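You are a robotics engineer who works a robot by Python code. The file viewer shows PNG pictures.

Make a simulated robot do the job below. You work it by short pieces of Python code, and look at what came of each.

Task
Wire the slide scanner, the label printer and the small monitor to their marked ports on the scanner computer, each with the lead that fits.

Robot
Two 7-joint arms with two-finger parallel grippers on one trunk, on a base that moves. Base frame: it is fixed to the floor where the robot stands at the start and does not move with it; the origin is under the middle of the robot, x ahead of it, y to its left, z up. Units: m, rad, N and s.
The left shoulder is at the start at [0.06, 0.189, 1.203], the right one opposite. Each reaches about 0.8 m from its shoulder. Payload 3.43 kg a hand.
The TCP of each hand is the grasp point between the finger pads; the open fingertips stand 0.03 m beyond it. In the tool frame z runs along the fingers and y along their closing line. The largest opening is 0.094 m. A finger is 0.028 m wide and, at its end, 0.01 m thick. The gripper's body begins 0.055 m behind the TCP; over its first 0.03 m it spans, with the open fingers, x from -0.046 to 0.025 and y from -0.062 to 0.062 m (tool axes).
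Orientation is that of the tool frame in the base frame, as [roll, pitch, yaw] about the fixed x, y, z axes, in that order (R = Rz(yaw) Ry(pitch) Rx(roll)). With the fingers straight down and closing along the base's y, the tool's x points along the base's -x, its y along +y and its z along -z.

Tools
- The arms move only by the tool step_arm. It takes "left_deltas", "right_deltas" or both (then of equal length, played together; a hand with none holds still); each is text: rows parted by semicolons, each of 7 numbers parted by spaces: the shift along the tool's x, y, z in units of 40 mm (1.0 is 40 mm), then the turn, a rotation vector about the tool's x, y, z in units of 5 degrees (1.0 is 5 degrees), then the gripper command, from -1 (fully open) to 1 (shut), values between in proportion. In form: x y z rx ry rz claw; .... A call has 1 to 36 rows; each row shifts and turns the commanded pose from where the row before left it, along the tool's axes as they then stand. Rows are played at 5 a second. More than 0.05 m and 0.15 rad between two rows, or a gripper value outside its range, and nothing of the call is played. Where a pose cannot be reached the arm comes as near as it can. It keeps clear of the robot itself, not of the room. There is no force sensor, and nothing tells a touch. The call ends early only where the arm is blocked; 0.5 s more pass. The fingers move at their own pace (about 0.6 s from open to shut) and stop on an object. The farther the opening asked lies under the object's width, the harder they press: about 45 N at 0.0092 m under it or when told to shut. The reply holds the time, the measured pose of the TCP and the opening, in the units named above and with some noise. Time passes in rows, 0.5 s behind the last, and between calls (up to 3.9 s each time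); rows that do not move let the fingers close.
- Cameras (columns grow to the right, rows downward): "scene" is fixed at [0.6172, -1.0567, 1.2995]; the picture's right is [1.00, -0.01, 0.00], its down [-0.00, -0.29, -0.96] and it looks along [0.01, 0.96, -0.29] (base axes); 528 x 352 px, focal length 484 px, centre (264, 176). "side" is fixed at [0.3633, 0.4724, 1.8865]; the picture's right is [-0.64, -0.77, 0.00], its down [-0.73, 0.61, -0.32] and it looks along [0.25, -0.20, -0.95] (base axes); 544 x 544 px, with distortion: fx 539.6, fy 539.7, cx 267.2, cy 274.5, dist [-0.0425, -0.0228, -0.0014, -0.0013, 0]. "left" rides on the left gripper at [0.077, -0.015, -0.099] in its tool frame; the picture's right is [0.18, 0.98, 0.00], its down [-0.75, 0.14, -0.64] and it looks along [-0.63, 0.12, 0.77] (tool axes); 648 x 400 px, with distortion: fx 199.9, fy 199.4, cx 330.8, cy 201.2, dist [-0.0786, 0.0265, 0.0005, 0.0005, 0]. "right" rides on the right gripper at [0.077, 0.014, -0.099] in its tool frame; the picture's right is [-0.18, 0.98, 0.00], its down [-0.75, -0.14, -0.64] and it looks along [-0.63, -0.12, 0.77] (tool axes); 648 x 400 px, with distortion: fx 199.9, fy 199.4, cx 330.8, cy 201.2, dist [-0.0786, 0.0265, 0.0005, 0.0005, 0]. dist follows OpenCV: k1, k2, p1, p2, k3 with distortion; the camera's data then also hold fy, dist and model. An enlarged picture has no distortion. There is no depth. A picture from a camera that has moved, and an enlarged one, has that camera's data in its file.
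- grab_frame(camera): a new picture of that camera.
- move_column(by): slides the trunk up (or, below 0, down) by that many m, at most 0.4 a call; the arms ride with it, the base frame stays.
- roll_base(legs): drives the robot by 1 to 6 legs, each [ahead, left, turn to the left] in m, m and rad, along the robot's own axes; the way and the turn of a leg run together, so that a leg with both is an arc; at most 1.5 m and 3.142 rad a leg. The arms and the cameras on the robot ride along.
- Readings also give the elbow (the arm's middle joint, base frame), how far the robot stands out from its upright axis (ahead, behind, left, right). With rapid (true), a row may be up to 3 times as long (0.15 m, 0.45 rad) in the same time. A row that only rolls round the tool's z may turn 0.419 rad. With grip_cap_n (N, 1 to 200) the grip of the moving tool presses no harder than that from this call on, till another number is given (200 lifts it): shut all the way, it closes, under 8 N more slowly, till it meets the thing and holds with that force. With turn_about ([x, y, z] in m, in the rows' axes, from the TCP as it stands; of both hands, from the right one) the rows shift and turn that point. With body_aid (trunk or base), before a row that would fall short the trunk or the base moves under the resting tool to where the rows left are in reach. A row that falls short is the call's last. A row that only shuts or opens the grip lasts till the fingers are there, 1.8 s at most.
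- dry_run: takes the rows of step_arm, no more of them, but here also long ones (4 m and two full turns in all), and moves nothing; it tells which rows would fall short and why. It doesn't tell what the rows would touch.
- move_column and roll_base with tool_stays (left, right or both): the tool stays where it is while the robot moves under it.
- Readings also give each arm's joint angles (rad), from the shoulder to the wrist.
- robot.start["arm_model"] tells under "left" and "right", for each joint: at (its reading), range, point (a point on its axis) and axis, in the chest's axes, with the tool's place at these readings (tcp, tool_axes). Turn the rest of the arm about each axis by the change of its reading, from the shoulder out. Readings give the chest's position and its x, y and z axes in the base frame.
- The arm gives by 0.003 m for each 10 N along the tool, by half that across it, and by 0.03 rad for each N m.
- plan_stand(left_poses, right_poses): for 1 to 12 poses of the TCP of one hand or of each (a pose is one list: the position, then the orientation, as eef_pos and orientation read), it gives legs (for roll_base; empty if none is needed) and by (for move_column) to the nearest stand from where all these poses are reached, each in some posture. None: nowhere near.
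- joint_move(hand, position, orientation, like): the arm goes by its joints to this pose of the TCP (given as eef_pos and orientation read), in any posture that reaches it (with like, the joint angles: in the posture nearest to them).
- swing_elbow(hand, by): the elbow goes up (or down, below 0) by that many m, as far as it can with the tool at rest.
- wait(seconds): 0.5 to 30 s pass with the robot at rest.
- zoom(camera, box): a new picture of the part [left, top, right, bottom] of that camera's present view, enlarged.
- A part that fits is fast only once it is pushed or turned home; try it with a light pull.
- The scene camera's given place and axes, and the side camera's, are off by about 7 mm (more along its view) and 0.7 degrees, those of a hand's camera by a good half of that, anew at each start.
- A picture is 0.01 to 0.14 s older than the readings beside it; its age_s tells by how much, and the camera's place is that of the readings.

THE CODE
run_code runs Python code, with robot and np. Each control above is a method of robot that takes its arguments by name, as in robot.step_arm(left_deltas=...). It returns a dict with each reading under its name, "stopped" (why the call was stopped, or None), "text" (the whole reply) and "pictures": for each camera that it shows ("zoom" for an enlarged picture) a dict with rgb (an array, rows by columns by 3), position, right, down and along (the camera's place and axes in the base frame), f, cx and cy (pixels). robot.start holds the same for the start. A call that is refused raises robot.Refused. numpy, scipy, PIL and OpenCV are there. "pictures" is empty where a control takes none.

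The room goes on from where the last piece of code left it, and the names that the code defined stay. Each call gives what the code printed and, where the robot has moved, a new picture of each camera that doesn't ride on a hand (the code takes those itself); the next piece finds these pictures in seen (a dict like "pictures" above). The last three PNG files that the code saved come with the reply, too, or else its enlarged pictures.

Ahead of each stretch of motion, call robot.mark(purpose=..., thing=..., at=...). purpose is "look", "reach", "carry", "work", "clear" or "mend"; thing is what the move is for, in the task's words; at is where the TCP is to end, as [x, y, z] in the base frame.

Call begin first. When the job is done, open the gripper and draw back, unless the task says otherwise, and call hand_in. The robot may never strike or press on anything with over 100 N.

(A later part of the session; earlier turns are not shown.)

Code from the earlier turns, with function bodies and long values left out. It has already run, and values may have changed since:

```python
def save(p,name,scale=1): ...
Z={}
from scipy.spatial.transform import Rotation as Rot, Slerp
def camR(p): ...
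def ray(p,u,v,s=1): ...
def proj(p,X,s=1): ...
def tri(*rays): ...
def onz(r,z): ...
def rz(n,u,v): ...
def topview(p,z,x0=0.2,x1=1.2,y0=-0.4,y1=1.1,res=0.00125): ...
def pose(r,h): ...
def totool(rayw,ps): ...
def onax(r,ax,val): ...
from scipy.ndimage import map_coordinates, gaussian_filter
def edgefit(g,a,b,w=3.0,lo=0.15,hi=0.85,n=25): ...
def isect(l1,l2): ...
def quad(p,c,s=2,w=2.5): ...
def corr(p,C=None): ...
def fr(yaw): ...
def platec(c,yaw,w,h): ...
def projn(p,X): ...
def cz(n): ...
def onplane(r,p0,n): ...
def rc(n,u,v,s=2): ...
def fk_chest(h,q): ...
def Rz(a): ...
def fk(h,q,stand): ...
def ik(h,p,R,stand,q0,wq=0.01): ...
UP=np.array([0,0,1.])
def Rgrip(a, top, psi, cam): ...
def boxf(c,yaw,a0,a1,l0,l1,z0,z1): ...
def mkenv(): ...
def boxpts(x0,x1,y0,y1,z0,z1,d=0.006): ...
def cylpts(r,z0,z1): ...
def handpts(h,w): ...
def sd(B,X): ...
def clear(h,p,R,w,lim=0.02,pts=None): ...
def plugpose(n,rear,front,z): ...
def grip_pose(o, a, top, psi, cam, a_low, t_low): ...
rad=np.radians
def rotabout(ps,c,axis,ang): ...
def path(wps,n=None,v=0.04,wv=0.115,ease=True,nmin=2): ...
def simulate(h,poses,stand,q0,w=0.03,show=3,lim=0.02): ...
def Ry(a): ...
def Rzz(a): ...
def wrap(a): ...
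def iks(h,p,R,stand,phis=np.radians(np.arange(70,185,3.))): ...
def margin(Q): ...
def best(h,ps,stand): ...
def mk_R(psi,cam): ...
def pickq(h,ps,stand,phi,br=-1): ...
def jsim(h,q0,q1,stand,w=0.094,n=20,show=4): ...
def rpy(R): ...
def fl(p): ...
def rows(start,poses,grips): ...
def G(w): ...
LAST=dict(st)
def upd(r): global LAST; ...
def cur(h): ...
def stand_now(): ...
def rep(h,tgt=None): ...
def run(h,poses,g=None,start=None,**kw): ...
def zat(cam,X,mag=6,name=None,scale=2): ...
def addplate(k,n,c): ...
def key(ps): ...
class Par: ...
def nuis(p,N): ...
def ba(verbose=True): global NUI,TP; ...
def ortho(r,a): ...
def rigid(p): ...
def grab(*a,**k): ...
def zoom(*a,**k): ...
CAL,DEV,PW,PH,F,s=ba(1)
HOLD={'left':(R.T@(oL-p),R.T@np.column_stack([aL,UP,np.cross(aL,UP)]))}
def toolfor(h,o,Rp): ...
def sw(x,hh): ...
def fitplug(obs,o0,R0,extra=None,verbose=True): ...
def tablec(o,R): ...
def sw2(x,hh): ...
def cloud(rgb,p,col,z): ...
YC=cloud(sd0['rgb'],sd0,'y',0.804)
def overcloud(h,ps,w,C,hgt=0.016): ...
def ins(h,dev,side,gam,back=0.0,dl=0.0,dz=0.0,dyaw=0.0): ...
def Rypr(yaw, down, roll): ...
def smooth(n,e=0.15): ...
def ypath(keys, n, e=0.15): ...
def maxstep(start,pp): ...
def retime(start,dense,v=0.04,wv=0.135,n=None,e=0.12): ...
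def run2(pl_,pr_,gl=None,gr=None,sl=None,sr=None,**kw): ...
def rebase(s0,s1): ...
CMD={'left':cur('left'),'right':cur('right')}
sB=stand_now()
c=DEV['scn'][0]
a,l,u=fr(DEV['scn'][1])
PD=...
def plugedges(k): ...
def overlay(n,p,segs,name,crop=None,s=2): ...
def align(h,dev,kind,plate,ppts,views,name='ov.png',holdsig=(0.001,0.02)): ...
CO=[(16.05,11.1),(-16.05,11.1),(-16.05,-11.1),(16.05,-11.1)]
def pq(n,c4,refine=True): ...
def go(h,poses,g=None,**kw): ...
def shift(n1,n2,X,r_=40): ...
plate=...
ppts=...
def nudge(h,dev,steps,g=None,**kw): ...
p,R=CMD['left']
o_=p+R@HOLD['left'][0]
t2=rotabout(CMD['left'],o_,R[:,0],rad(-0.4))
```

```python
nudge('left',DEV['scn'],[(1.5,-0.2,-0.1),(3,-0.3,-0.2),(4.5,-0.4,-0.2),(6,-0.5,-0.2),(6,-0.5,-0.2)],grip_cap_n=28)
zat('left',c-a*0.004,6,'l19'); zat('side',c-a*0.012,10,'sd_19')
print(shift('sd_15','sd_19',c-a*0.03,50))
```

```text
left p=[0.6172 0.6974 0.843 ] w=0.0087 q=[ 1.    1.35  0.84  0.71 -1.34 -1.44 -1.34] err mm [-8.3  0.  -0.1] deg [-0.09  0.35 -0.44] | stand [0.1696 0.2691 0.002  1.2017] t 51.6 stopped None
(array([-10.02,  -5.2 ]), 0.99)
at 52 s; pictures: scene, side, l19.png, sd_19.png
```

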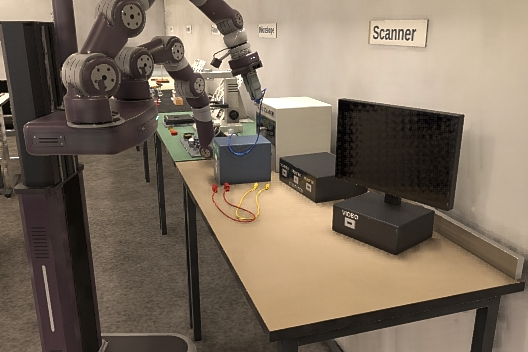

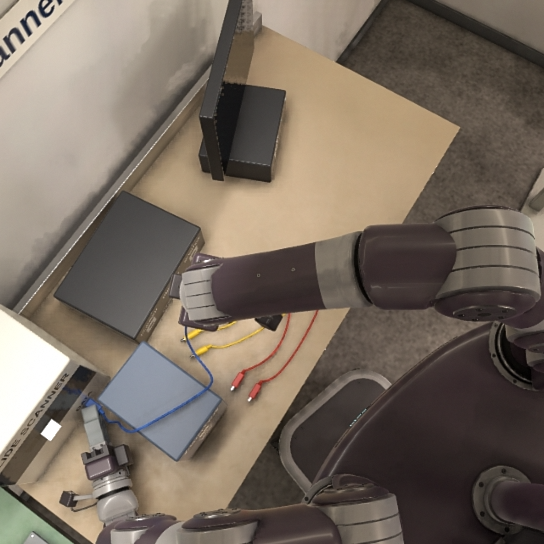

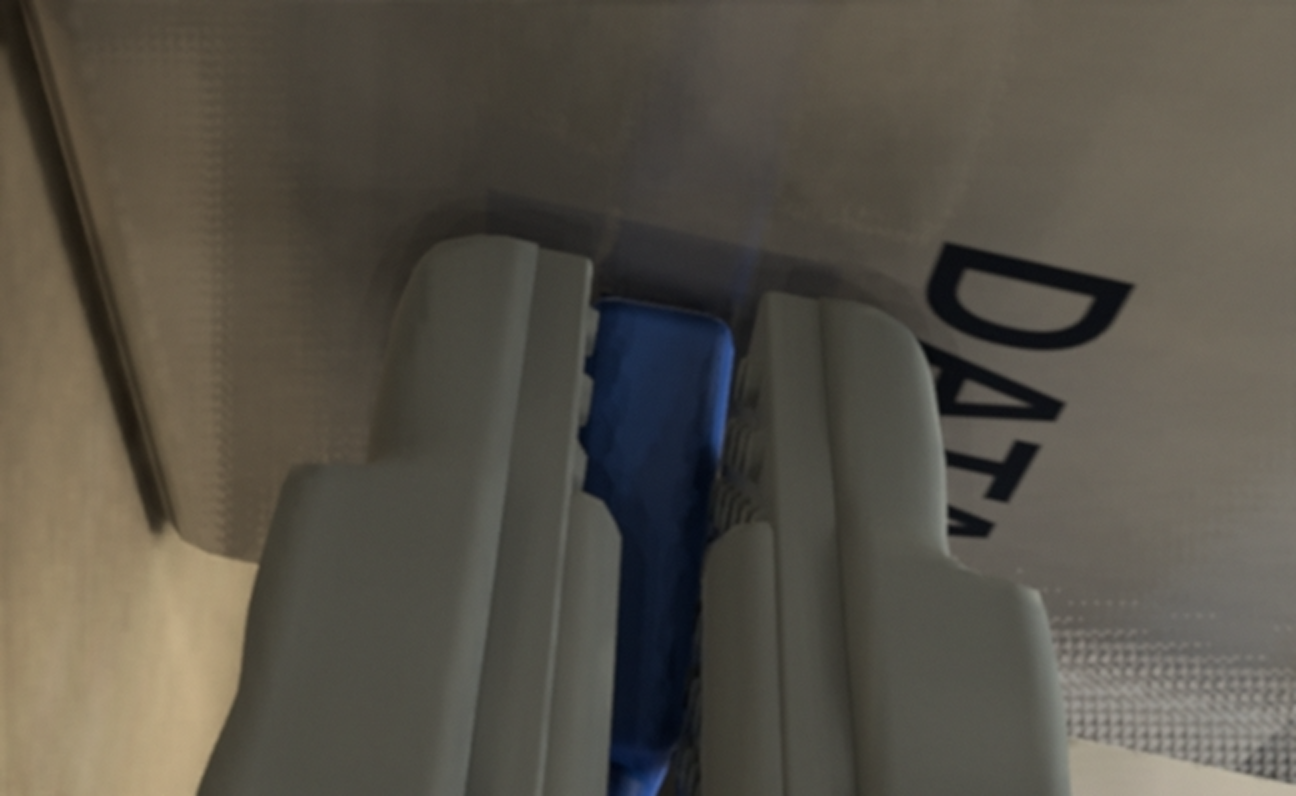

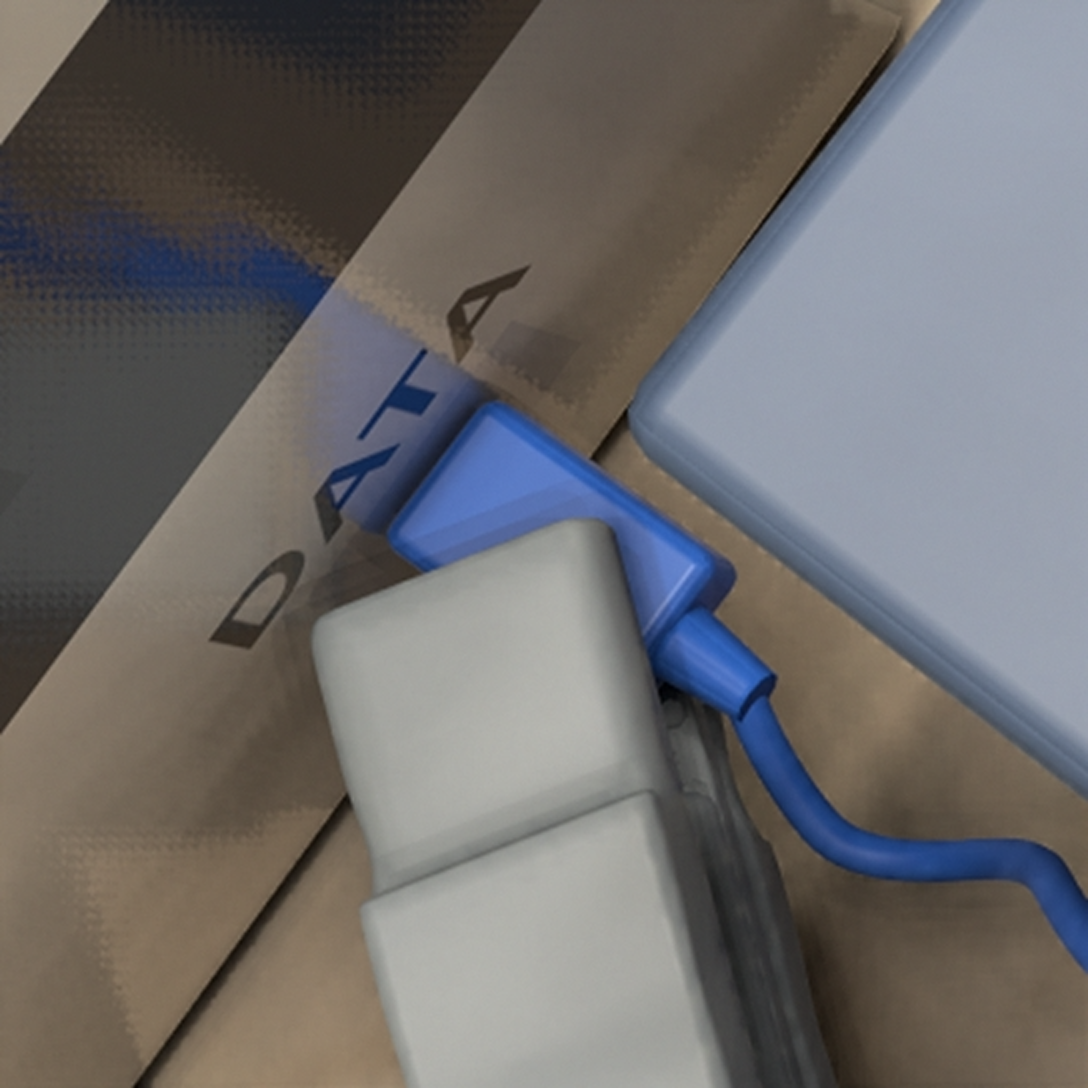

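```python
nudge('left',DEV['scn'],[(-2,0.5,0.1),(-4.5,1.2,0.3)])
zat('side',c-a*0.012,10,'sd_20',0); print(shift('sd_19','sd_20',c-a*0.018-l*0.004,30))
nudge('left',DEV['scn'],[(-2.2,0.4,0.1),(-4.2,0.8,0.2)])
zat('side',c-a*0.012,10,'sd_21'); print(shift('sd_19','sd_21',c-a*0.018-l*0.004,30))
```

```text
left p=[0.6172 0.6974 0.843 ] w=0.0087 q=[ 1.    1.35  0.85  0.71 -1.35 -1.44 -1.34] err mm [-3.7  0.2 -0.4] deg [-0.09  0.35 -0.5 ] | stand [0.1698 0.2691 0.002  1.2014] t 52.3 stopped None
(array([-0.04,  0.05]), 1.0)
left p=[0.6172 0.6974 0.843 ] w=0.0087 q=[ 1.01  1.34  0.85  0.72 -1.35 -1.44 -1.35] err mm [ 0.6  0.7 -0.6] deg [ 0.02  0.32 -0.44] | stand [0.1699 0.2692 0.002  1.2027] t 52.9 stopped None
(array([-0.04,  0.05]), 1.0)
at 53 s; pictures: scene, side, sd_21.png
```

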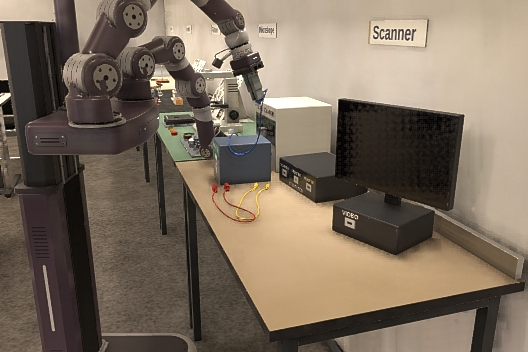

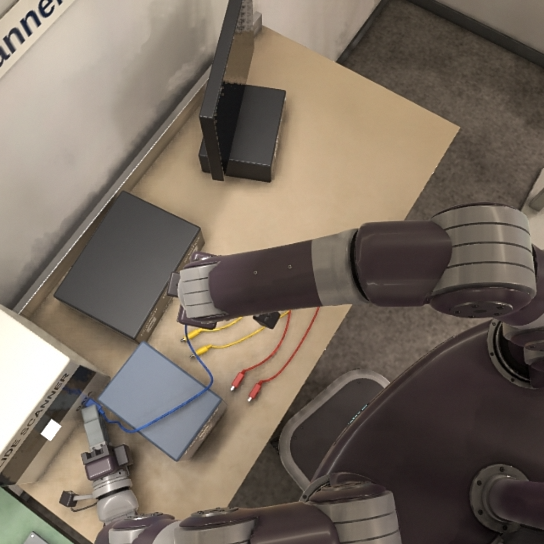

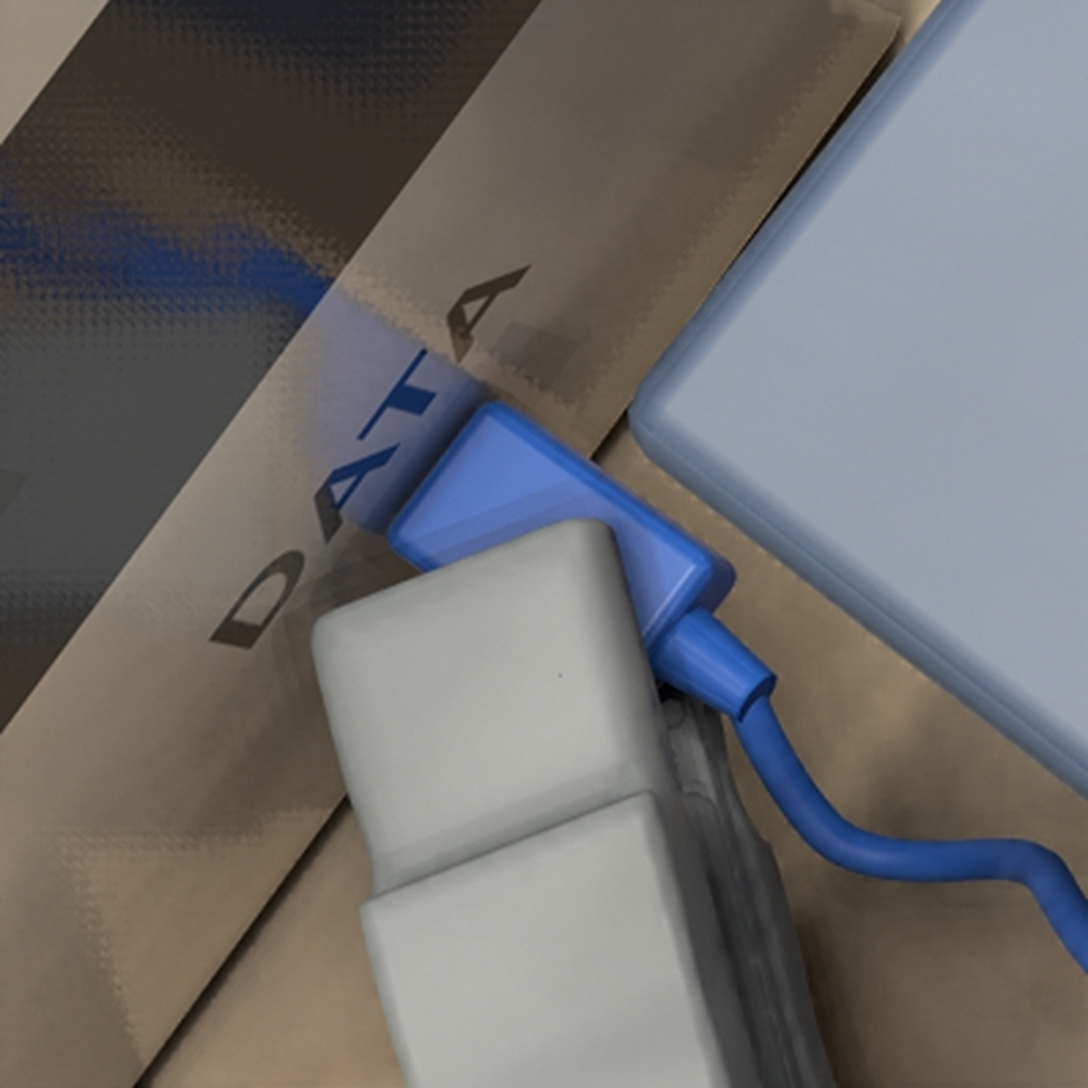

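```python
p,R=CMD['left']; zt=R[:,2]
rest=(np.array([0.50,0.745,1.0]),Rypr(-8,25,-80))
print(np.degrees(Rot.from_matrix(Rypr(-17.6,4.4,-90).T@R).as_rotvec()))
pp=[(p,R),(p,R)]+path([(p,R),(p-zt*0.03+l*0.004+UP*0.002,R),(p-zt*0.06+l*0.012+UP*0.025,R),rest],v=0.03)
simulate('left',pp,sB,LAST['left_joint angles'],0.024,show=20,lim=0.02)
robot.mark(purpose='clear',thing='blue lead, plug in the slide scanner',at=fl(rest[0]))
go('left',pp,G(0.024))
zat('side',c-a*0.012,10,'sd_22'); print(shift('sd_19','sd_22',c-a*0.008-l*0.004,22))
zoom('scene',[195,60,345,200],'sc_22')
zoom('right',[190,40,490,300],'r22')
```

```text
[-0.1728 -0.1507  0.2034]
0 [0.617 0.697 0.844] [ 1.    1.36  0.85  0.71 -1.34 -1.44 -1.35] err 0.000 0.000 jump 0.02
11 [0.5   0.745 1.   ] [ 1.3   0.36  1.08  1.43 -1.57 -1.12 -1.44] err 0.000 0.000 jump 0.05
closest {'fing-table': (16.5, 0), 'fing-scanner': (3.1, 0), 'body-table': (1.7, 0), 'wrist-table': (14.2, 0), 'cam-table': (15.8, 0), 'wj-table': (6.7, 0), 'arm-table': (8.7, 0)}
left p=[0.4986 0.7447 0.9987] w=0.0236 q=[ 1.31  0.34  1.12  1.41 -1.58 -1.13 -1.44] err mm [-1.4 -0.3 -1.3] deg [-0.04 -0.46  0.28] | stand [0.1697 0.2691 0.002  1.203 ] t 56.0 stopped None
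(array([1.61, 1.33]), 0.87)
at 56 s; pictures: scene, side, sd_22.png, sc_22.png, r22.png
```

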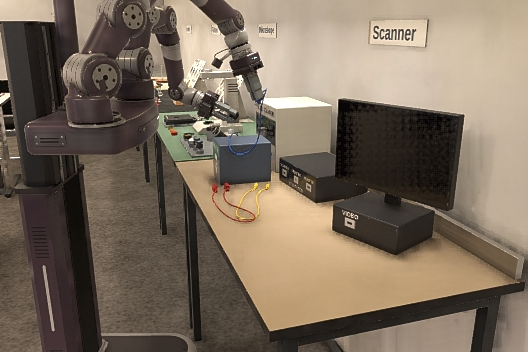

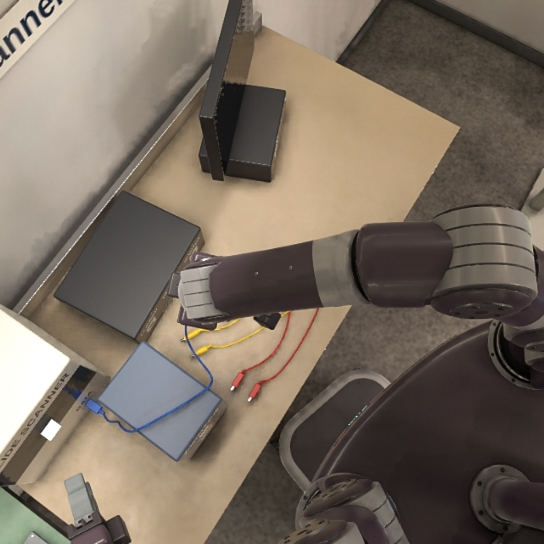

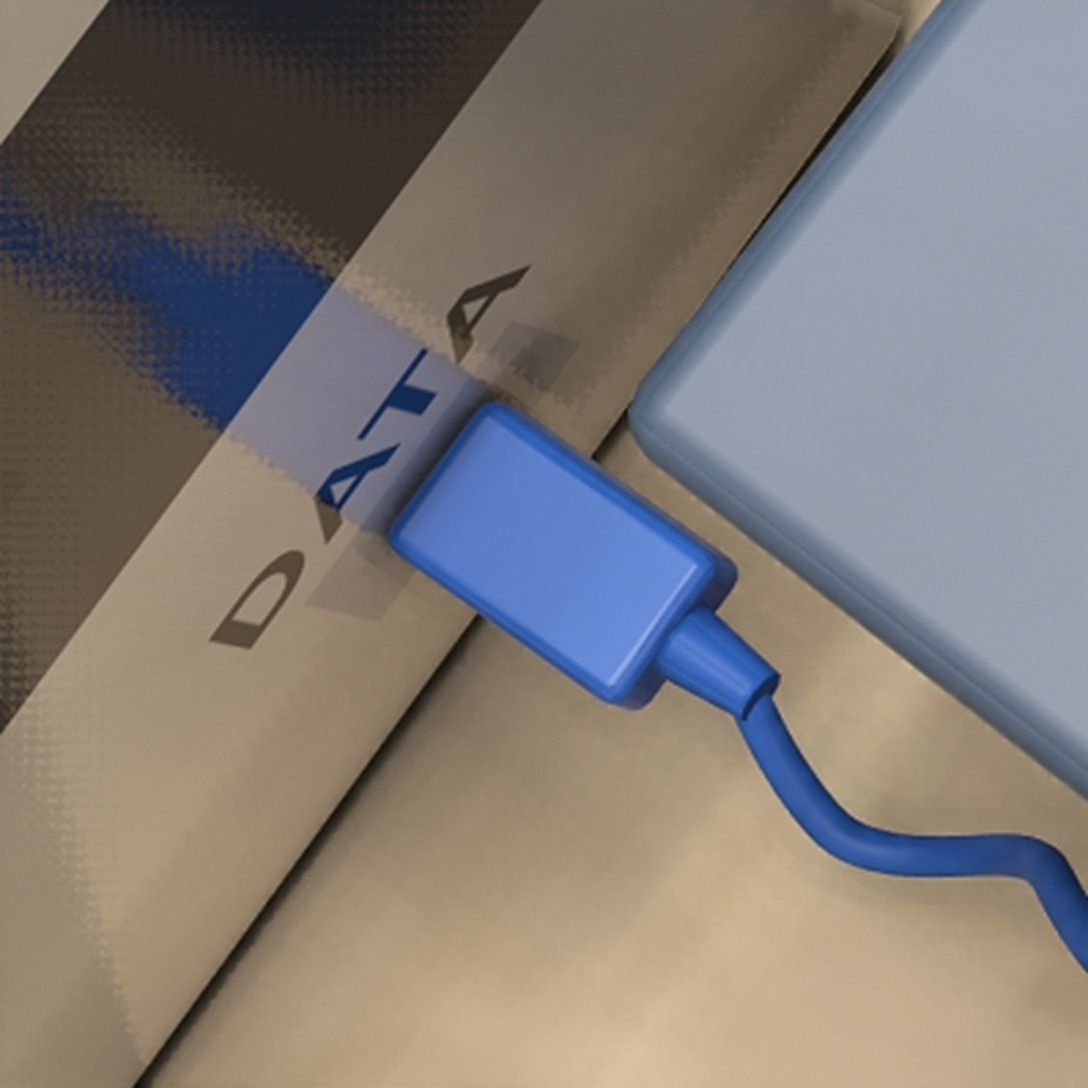

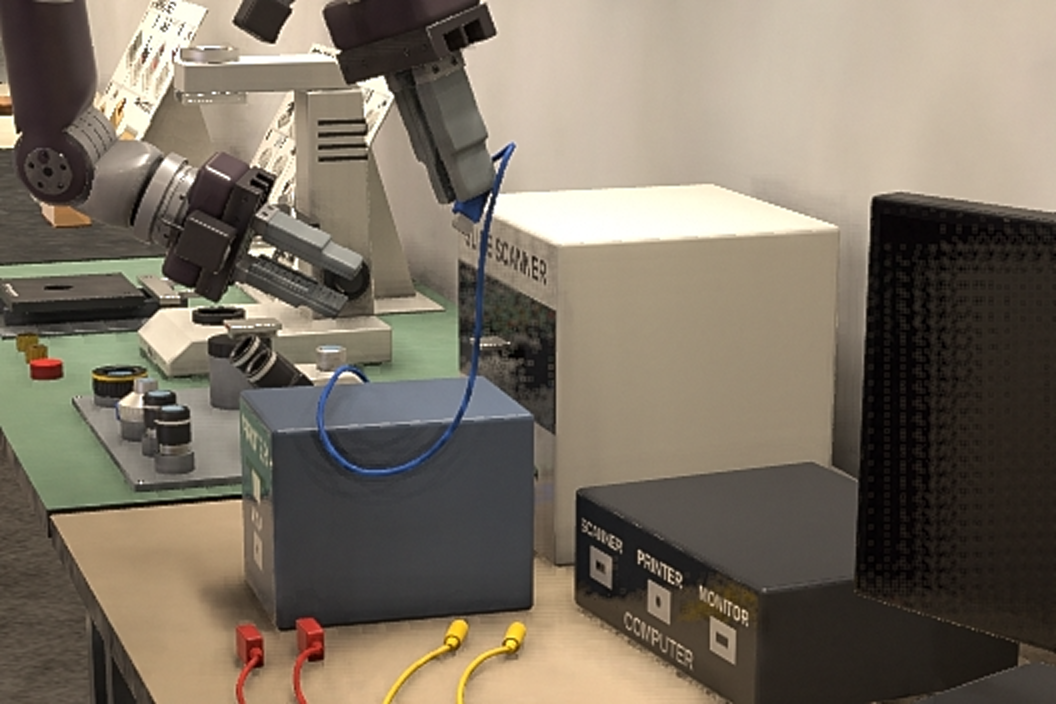

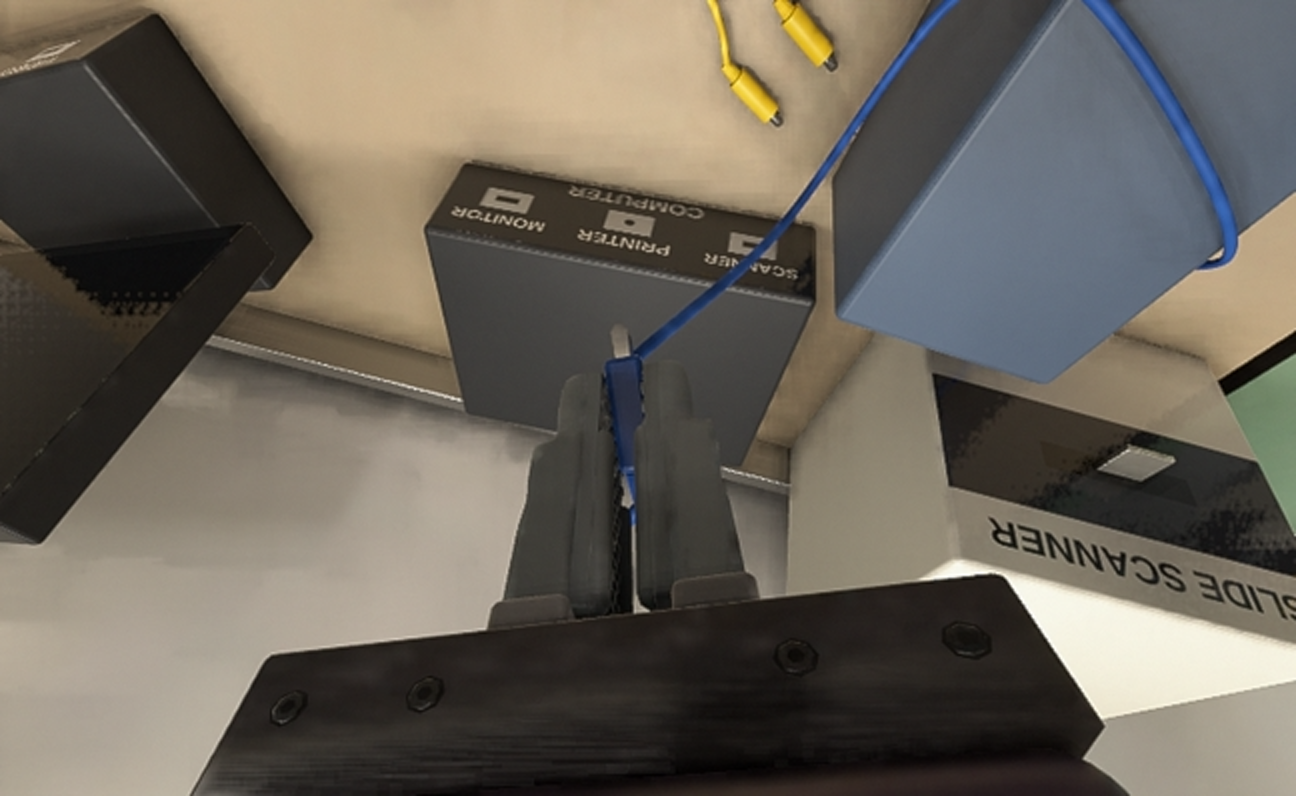

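```python
c0=CMD['right']
preR=ins('right',DEV['c_scn'],-1,6.0,back=0.022,dz=0.006)
print(preR[0],np.degrees(Rot.from_matrix(Rypr(72.9,6,-270).T@preR[1]).as_rotvec()))
keys=[(0,c0[0],-2,70,-222),(0.16,np.array([0.608,0.47,1.145]),-6,55,-238),(0.32,np.array([0.612,0.535,1.135]),4,36,-260),(0.55,np.array([0.615,0.575,1.06]),35,16,-270),(0.72,np.array([0.632,0.53,1.005]),62,11,-270),(0.85,np.array([0.648,0.452,0.955]),72,9,-270),(1,preR[0],72.9,6,-270)]
ppR=retime(c0,ypath(keys,200,0.01),v=0.032,wv=0.14,e=0.1); ppR[-1]=preR
print(len(ppR),maxstep(c0,ppR)); simulate('right',ppR,sB,LAST['right_joint angles'],0.009,lim=0.03)
print('yellow',[round(overcloud('right',q,0.009,YC,0.018),3) for q in ppR[-3:]])
print(robot.dry_run(right_deltas=rows(c0,ppR,[1]*len(ppR)))['text'])
```

```text
[0.6614 0.4562 0.8507] [-0.      0.0055  0.0006]
25 (np.float64(0.03106930507932429), 0.1359312796402553)
0 [0.605 0.417 1.133] [-0.85  0.6   0.    1.55  2.72 -0.79 -2.73] err 0.000 0.000 jump 0.05
3 [0.608 0.474 1.145] [-1.    0.71 -0.01  1.42  2.38 -0.87 -2.6 ] err 0.000 0.000 jump 0.12
6 [0.611 0.519 1.14 ] [-1.09  0.79  0.02  1.37  2.06 -0.85 -2.64] err 0.000 0.000 jump 0.11
9 [0.613 0.552 1.12 ] [-1.13  0.81  0.12  1.41  1.55 -0.78 -2.44] err 0.000 0.000 jump 0.21
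12 [0.614 0.574 1.073] [-1.07  0.82  0.32  1.43  0.77 -0.8  -1.97] err 0.000 0.000 jump 0.27
15 [0.624 0.555 1.028] [-0.86  0.87  0.44  1.45 -0.06 -0.97 -1.55] err 0.000 0.000 jump 0.28
18 [0.64  0.484 0.982] [-0.57  1.    0.47  1.41 -0.68 -1.19 -1.4 ] err 0.000 0.000 jump 0.15
21 [0.656 0.453 0.906] [-0.45  1.3   0.42  1.17 -0.86 -1.27 -1.38] err 0.000 0.000 jump 0.13
24 [0.661 0.456 0.851] [-0.45  1.57  0.33  0.94 -0.87 -1.26 -1.34] err 0.000 0.000 jump 0.04
closest {'fing-printer': (23.5, 18), 'fing-computer': (24.7, 24), 'body-table': (10.7, 24), 'wj-table': (20.2, 24), 'wrist-table': (24.6, 24), 'cam-table': (26.8, 24), 'arm-table': (22.1, 24)}
yellow [1, 1, np.float64(0.002)]
every row is in reach
at 56 s; pictures: scene, side
```

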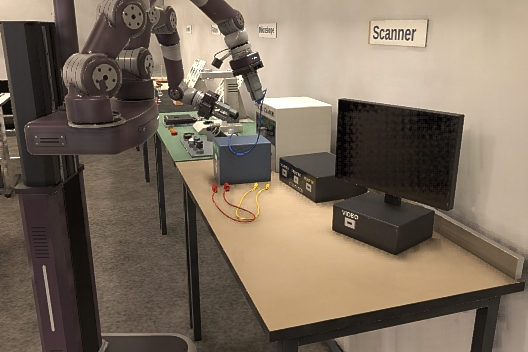

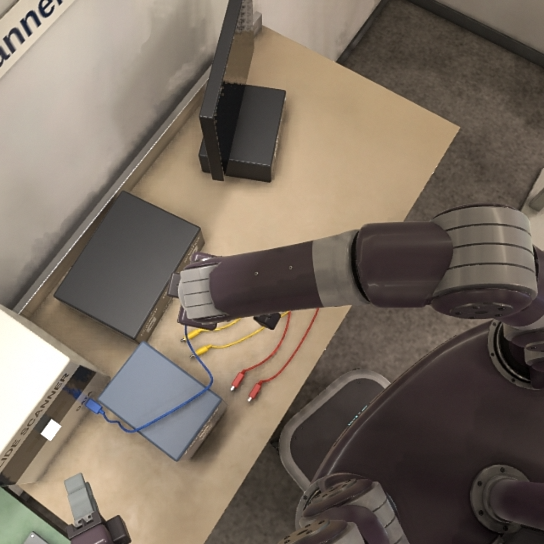

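```python
preR=ins('right',DEV['c_scn'],-1,6.0,back=0.019,dz=0.006); ppR[-1]=preR
robot.mark(purpose='carry',thing='blue lead, plug into the SCANNER port of the computer',at=fl(ins('right',DEV['c_scn'],-1,4.6)[0]))
go('right',ppR)
c=DEV['c_scn'][0]; a,l,u=fr(DEV['c_scn'][1])
zat('right',c-a*0.006,5,'r23'); zat('side',c-a*0.02,8,'sd_23'); zoom('scene',[195,110,330,215],'sc_23')
```

```text
right p=[0.6634 0.4588 0.8506] w=0.0089 q=[-0.46  1.55  0.38  0.88 -0.87 -1.25 -1.32] err mm [-0.8  1.4 -0.1] deg [ 0.07 -0.26  0.15] | stand [0.1697 0.2691 0.002  1.2026] t 61.4 stopped None
at 61 s; pictures: scene, side, r23.png, sd_23.png, sc_23.png
```

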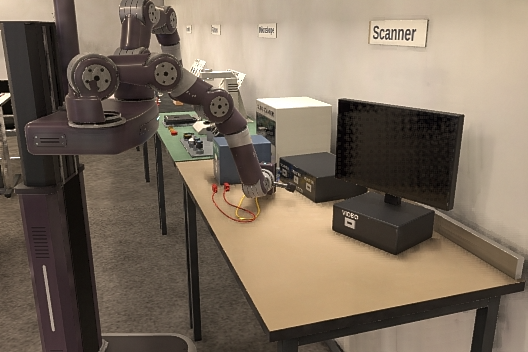

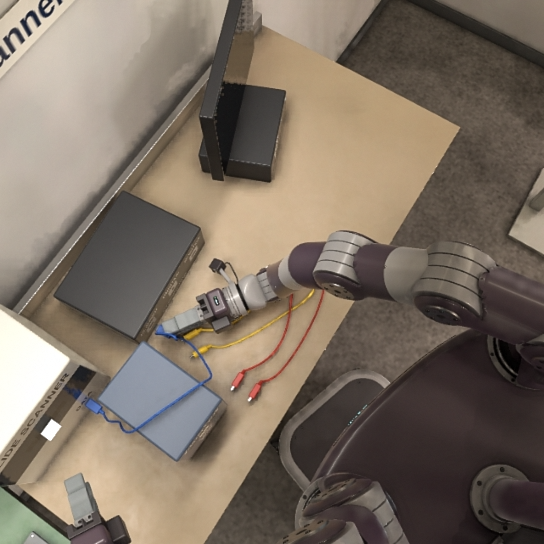

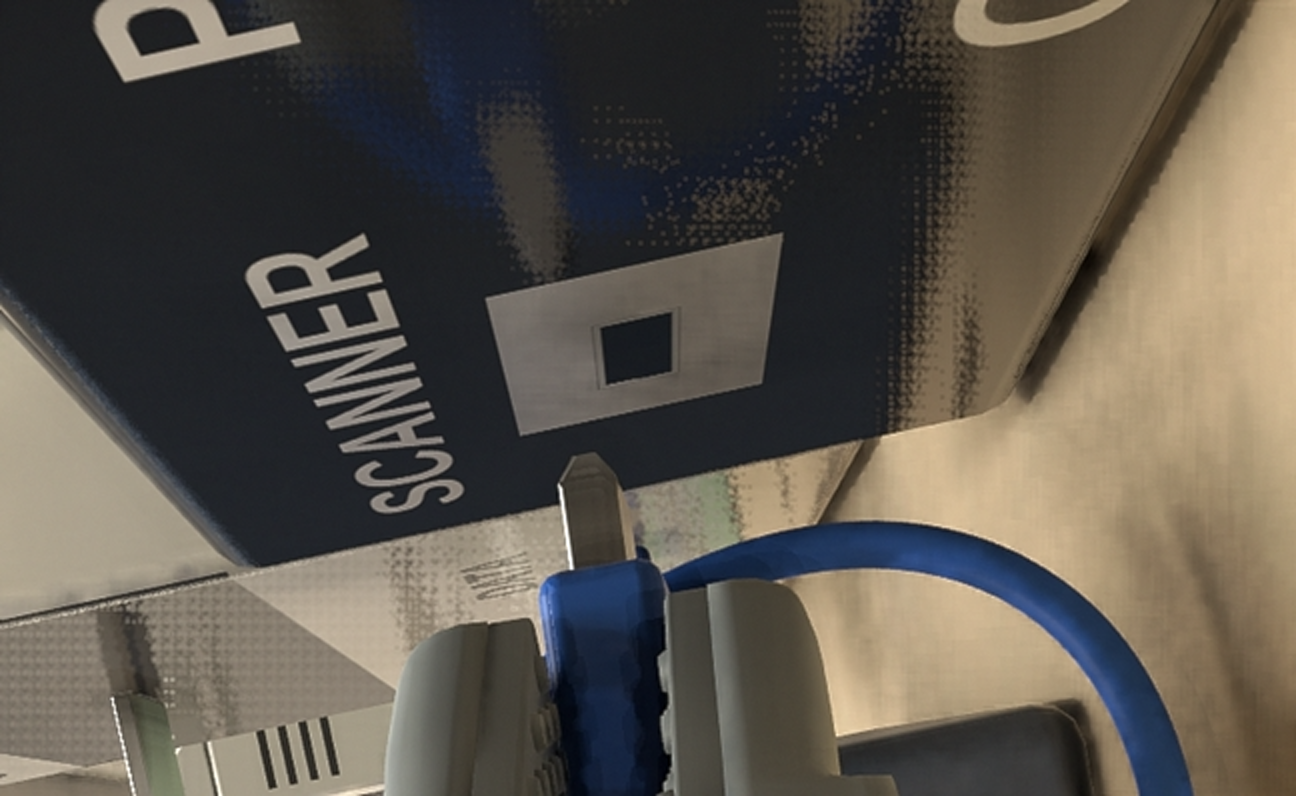

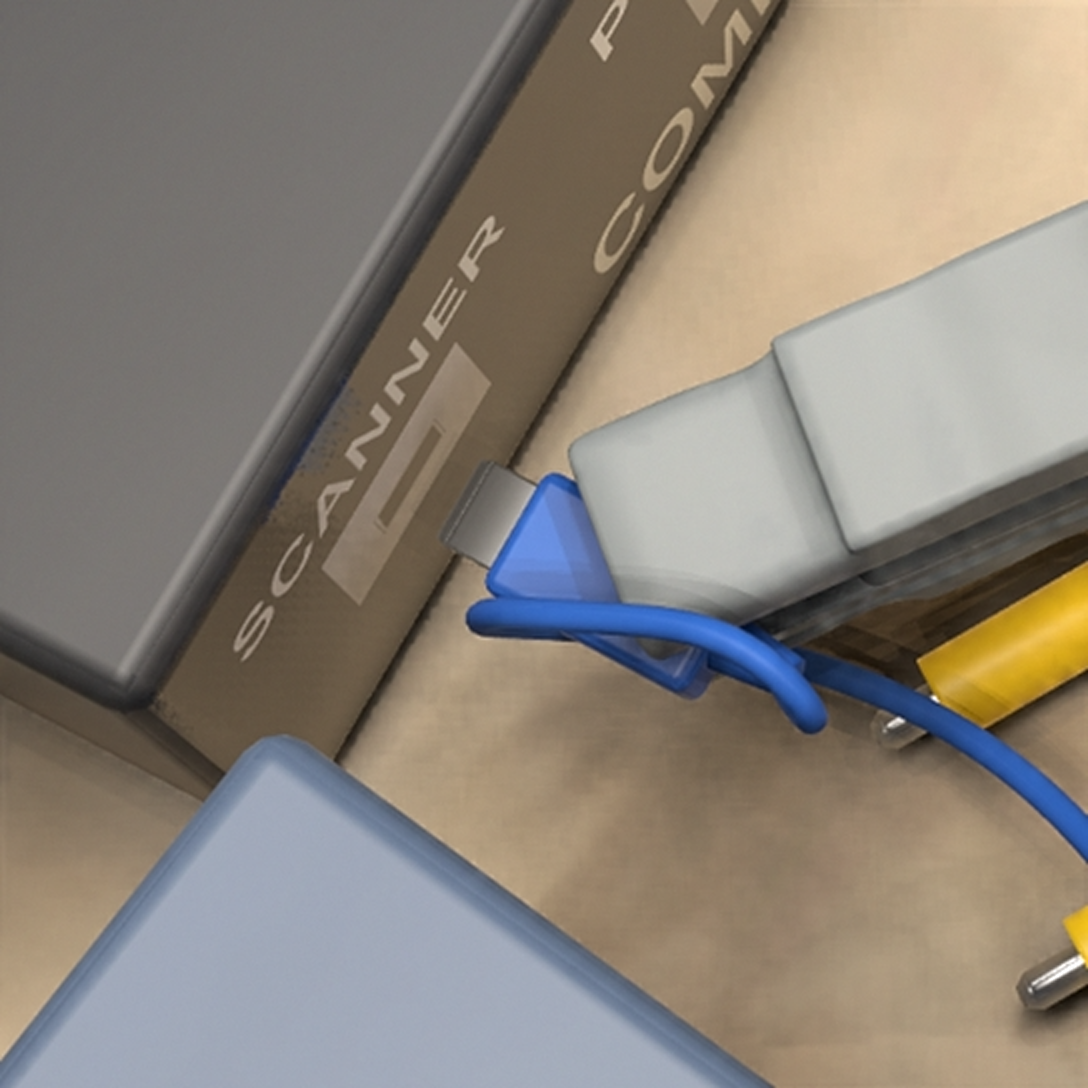

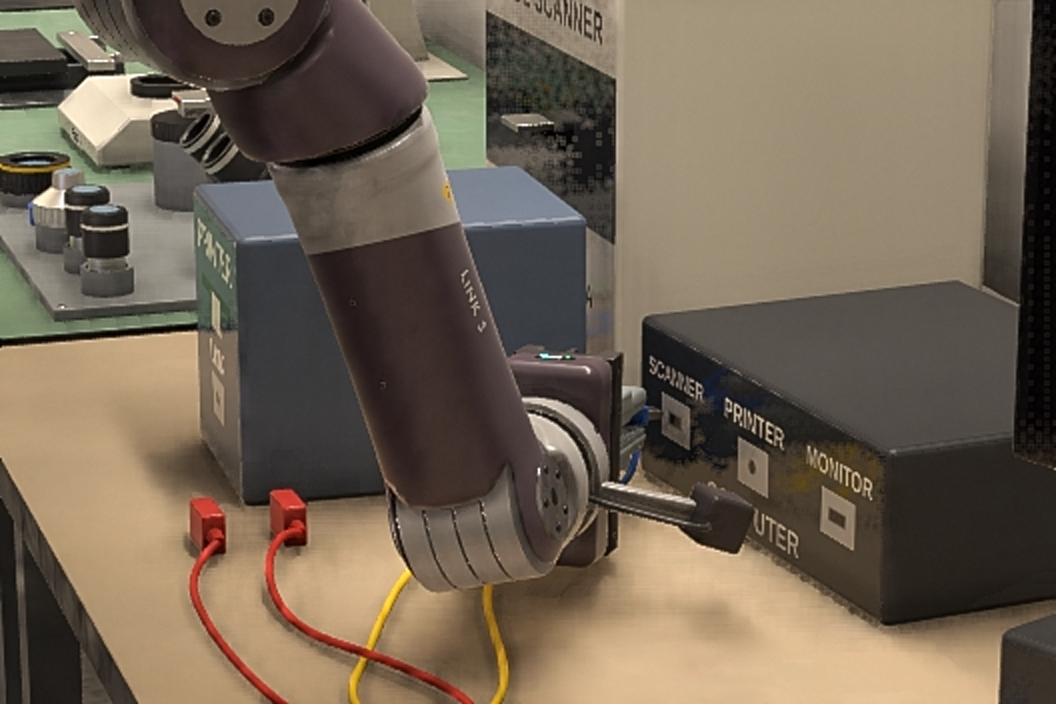

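```python
plate=pq('r23',[(521,436),(485,297),(784,232),(762,383)])+pq('sd_23',[(322,571),(455,342),(491,383),(358,605)])
ppts=[('r23',(8,6,-2.25),(557,482)),('r23',(8,6,2.25),(614,473)),('r23',(9.5,5.3,0),(586,454)),
('sd_23',(8,6,-2.25),(494,462)),('sd_23',(0,6,-2.25),(537,486)),('sd_23',(8,-6,-2.25),(447,541)),('sd_23',(0,-6,-2.25),(488,566))]
TP_,PP_,H_=align('right',DEV['c_scn'],'b',plate,ppts,['r23','sd_23'])
```

```text
refined [-1.1  0.   0.   0.8 -0.7  0.5 -0.   1. ]
refined [-0.8 -2.7  0.6 -0.2  0.3  0.6  1.8  0.8]
res [ 0.  -0.1  0.1  0.6 -0.   0.4  0.2 -0.5 -0.  -0.5 -0.4  0.1 -0.3 -0.   0.1 -0.5  0.2 -1.2 -0.  -1.6 -1.   1.9 -0.2 -2.2  5.   0.6 -1.8  0.6  4.4  3. ]
tool shift mm [ 0.7 -0.2  0.4] hold shift [ 0.2  0.1 -1. ] [-0.   1.6  0.1] pix off [-0.7 -0.7]
front (a,l,u) mm [-19.04   0.21   6.34] tip [-9.57 -0.1   5.74] yaw -1.8 pitch -3.6 roll 4.7
at 61 s; pictures: ov.png
```

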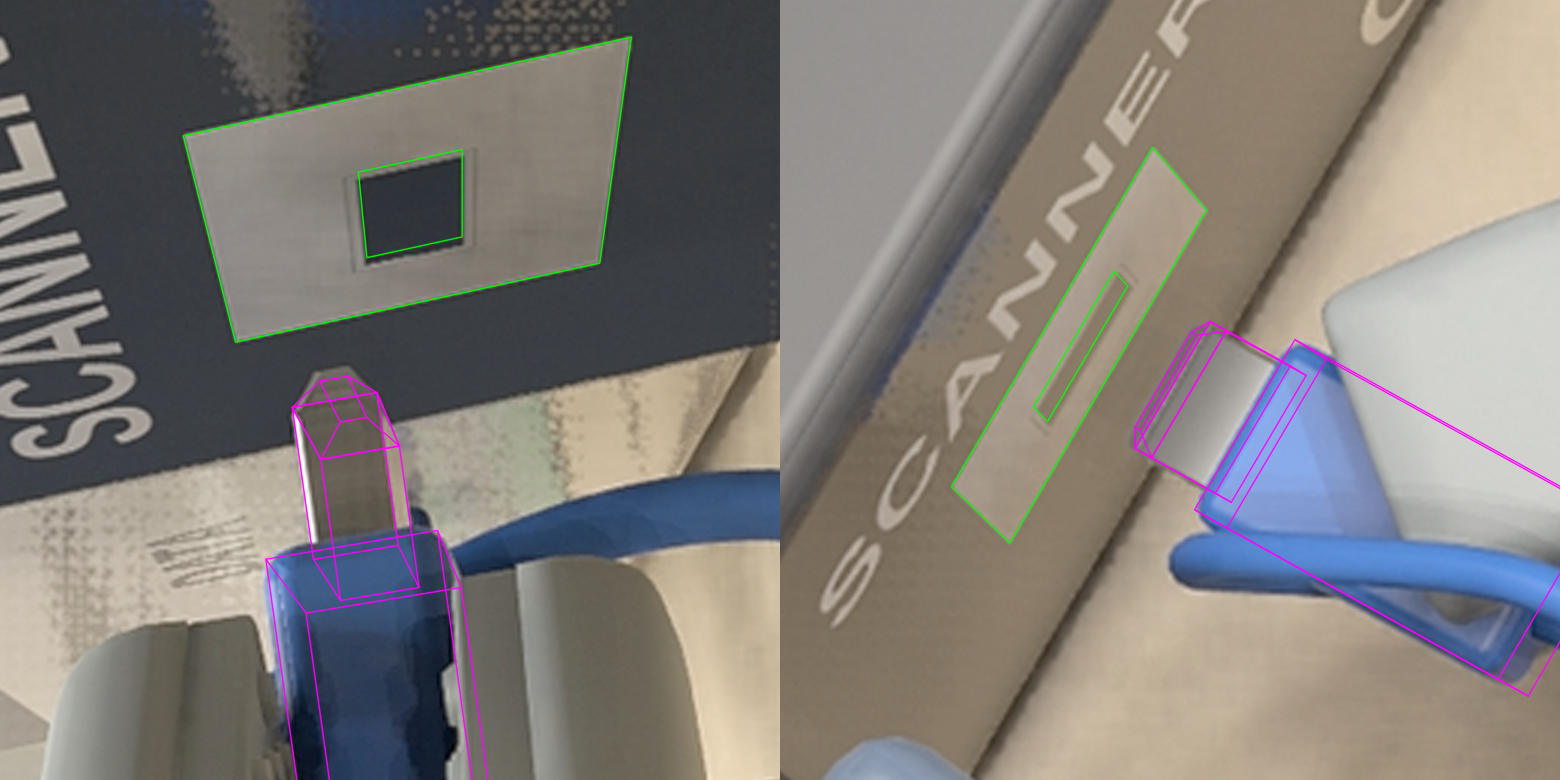

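```python
def hd(n,p1,p2,z): d=onz(rc(n,*p2),z)-onz(rc(n,*p1),z); return np.degrees(np.arctan2(d[1],d[0]))
g_=gaussian_filter((Z['sd_23']['rgb'][...,2].astype(float)-Z['sd_23']['rgb'][...,0]),0.6)
m_,d_=edgefit(g_,np.array([546,480])/2,np.array([490,575])/2,3,0.1,0.9); print('front edge',hd('sd_23',(m_-d_*20)*2,(m_+d_*20)*2,0.85)%180-90,np.degrees(DEV['c_scn'][1]))
m_,d_=edgefit(g_,np.array([585,646])/2,np.array([672,690])/2,3,0.05,0.95); print('left edge',hd('sd_23',(m_-d_*20)*2,(m_+d_*20)*2,0.85)%180)
t,Q=H_; Q0=HOLD['right'][1]; print(np.degrees(Rot.from_matrix(Q@Q0.T).as_rotvec()))
```

```text
front edge 23.566011079470215 22.894453202131622
left edge 22.236505024262698
[-0.0373  1.6142  0.1094]
at 61 s; pictures: none, as the robot has not moved
```

```python
Qn=Rot.from_rotvec([0,rad(0.4),0]).as_matrix()@Q0
HOLD['right']=(t+(Q-Qn)@np.array([0.005,0,0]),Qn); CMD['right']=TP_
GAM=4.5
t1=ins('right',DEV['c_scn'],-1,GAM,back=0.0118,dz=0.0003,dl=-0.0002)
print(clear('right',*t1,0.009),overcloud('right',t1,0.009,YC,0.012))
go('right',path([CMD['right'],t1],n=3)+[t1])
zat('right',c-a*0.004,6,'r24'); zat('side',c-a*0.012,10,'sd_24')
```

```text
{'fing-computer': 14.2, 'body-table': 2.4, 'wrist-table': 15.1, 'cam-table': 17.5, 'wj-table': 8.1} 0.00925658292255057
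right p=[0.6718 0.4608 0.8433] w=0.0089 q=[-0.45  1.64  0.32  0.8  -0.9  -1.24 -1.27] err mm [ 0.6 -0.1 -0.7] deg [-0.14  0.46  0.38] | stand [0.1697 0.2691 0.002  1.2026] t 62.5 stopped None
at 62 s; pictures: scene, side, r24.png, sd_24.png
```

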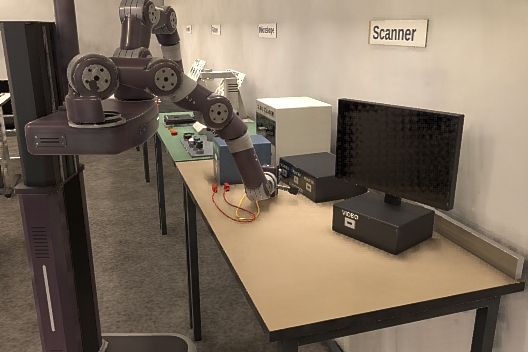

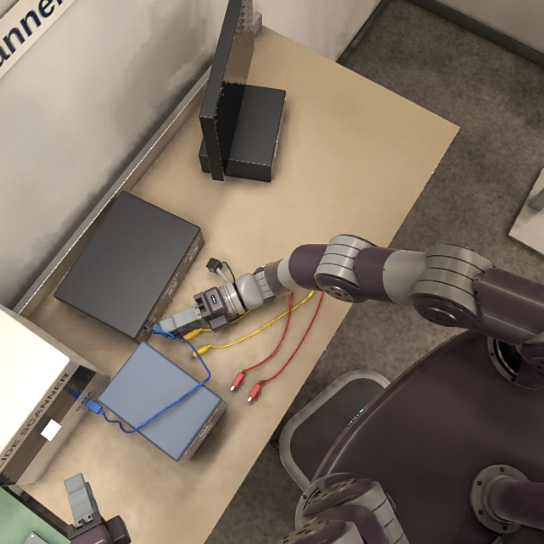

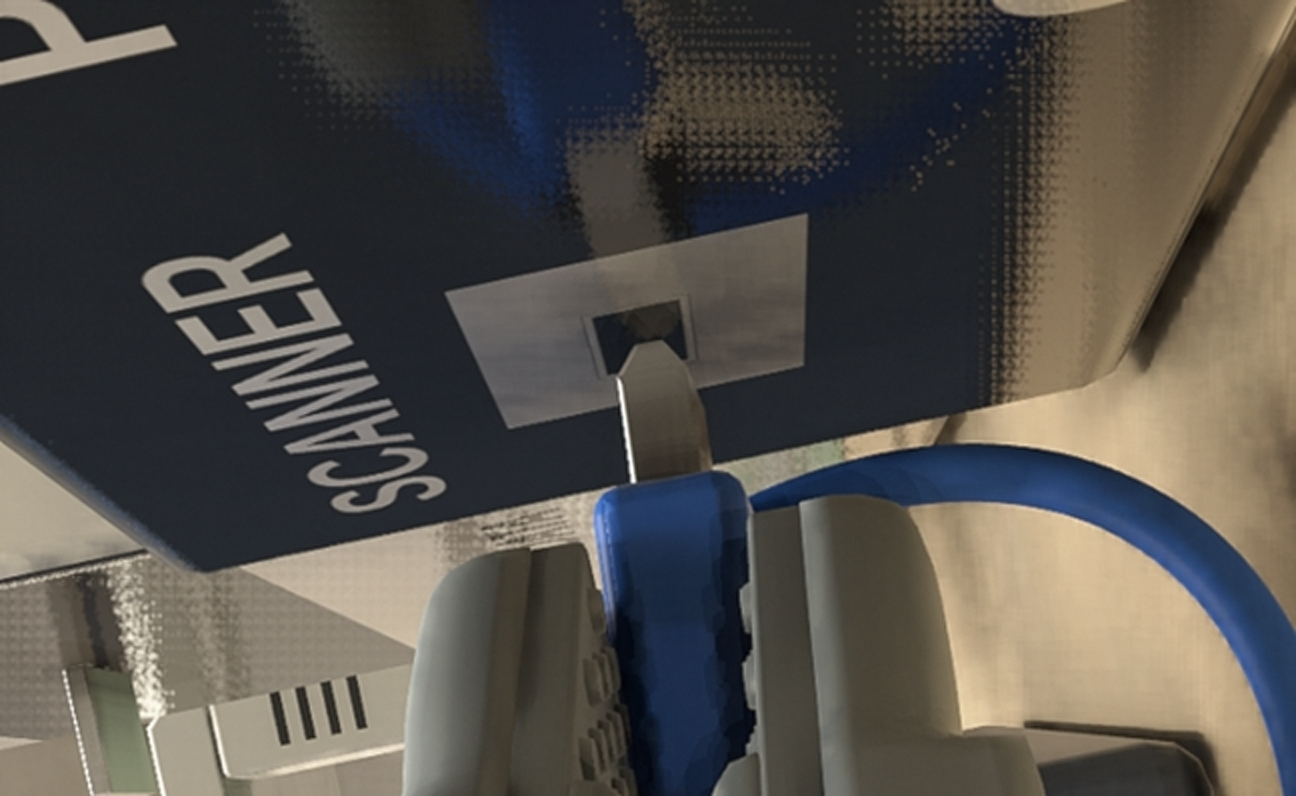

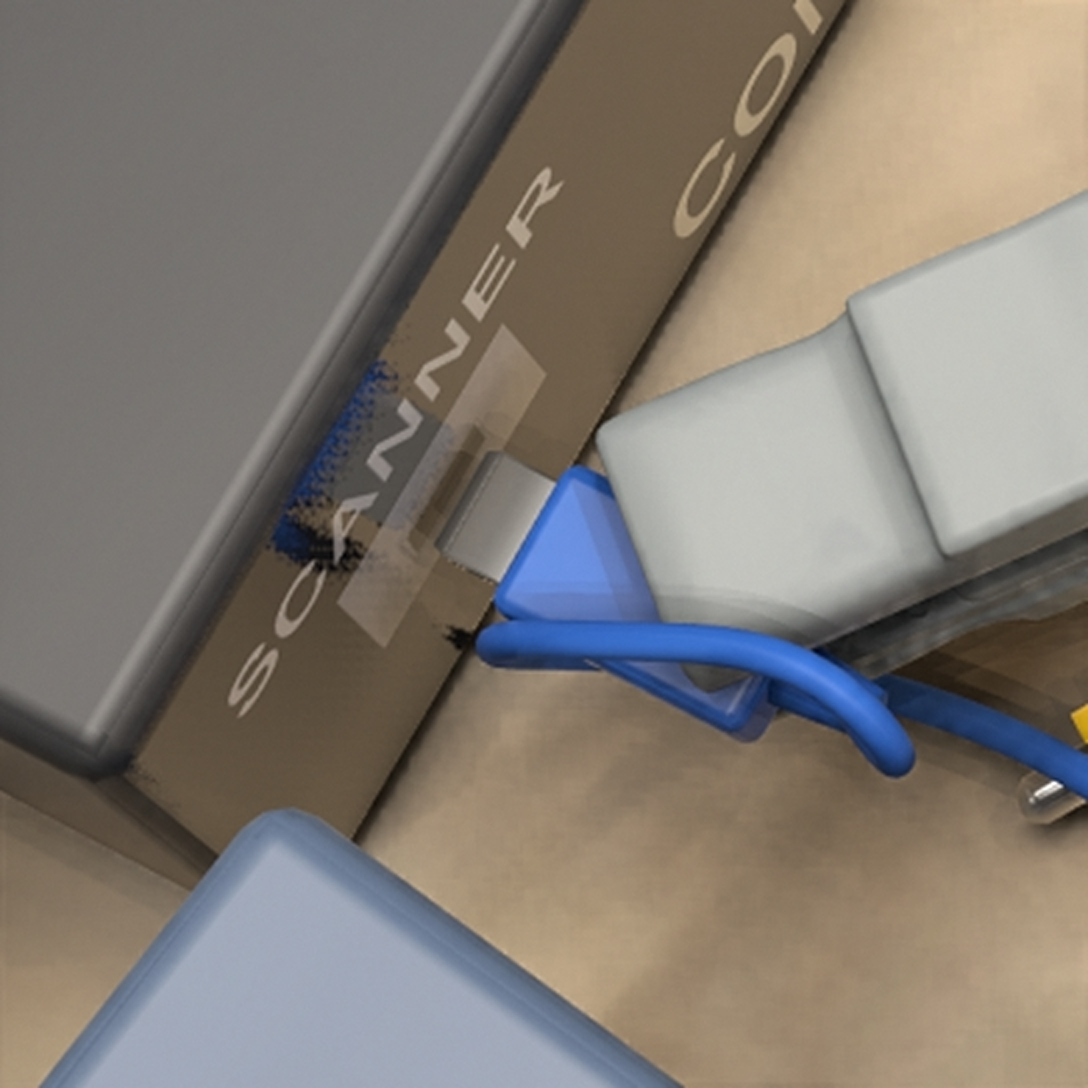

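```python
plate=[('r24',CO[0],(509,430)),('r24',CO[1],(444,293)),('r24',CO[2],(808,213)),('r24',CO[3],(803,365)),('sd_24',CO[0],(336,603)),('sd_24',CO[1],(502,323)),('sd_24',CO[2],(547,373)),('sd_24',CO[3],(384,648))]
ppts=[('r24',(8,6,-2.25),(617,377)),('r24',(8,6,2.25),(688,366)),('r24',(9.5,6,0),(650,342)),
('sd_24',(8,6,-2.25),(500,453)),('sd_24',(0,6,-2.25),(555,483)),('sd_24',(8,-6,-2.25),(443,552)),('sd_24',(0,-6,-2.25),(498,583))]
TP_,PP_,H_=align('right',DEV['c_scn'],'b',plate,ppts,['r24','sd_24'],holdsig=(0.0007,0.003))
```

```text
res [-0.1 -0.3 -0.1  0.8 -0.1  0.4  1.4 -0.   0.1 -1.1 -0.3 -0.5 -0.8  0.5  0.  -0.1  0.3 -1.8 -0.6 -2.3 -0.5  1.1  0.1 -1.6  6.   0.5 -1.   1.5  5.   3.2]
tool shift mm [-0.8  0.4  0.8] hold shift [-0.1  0.1 -0.1] [-0.   0.   0.2] pix off [-2.  -2.1]
front (a,l,u) mm [-12.04   0.18  -0.09] tip [-2.56  0.18 -0.68] yaw -0.0 pitch -3.6 roll 3.6
at 62 s; pictures: ov.png
```

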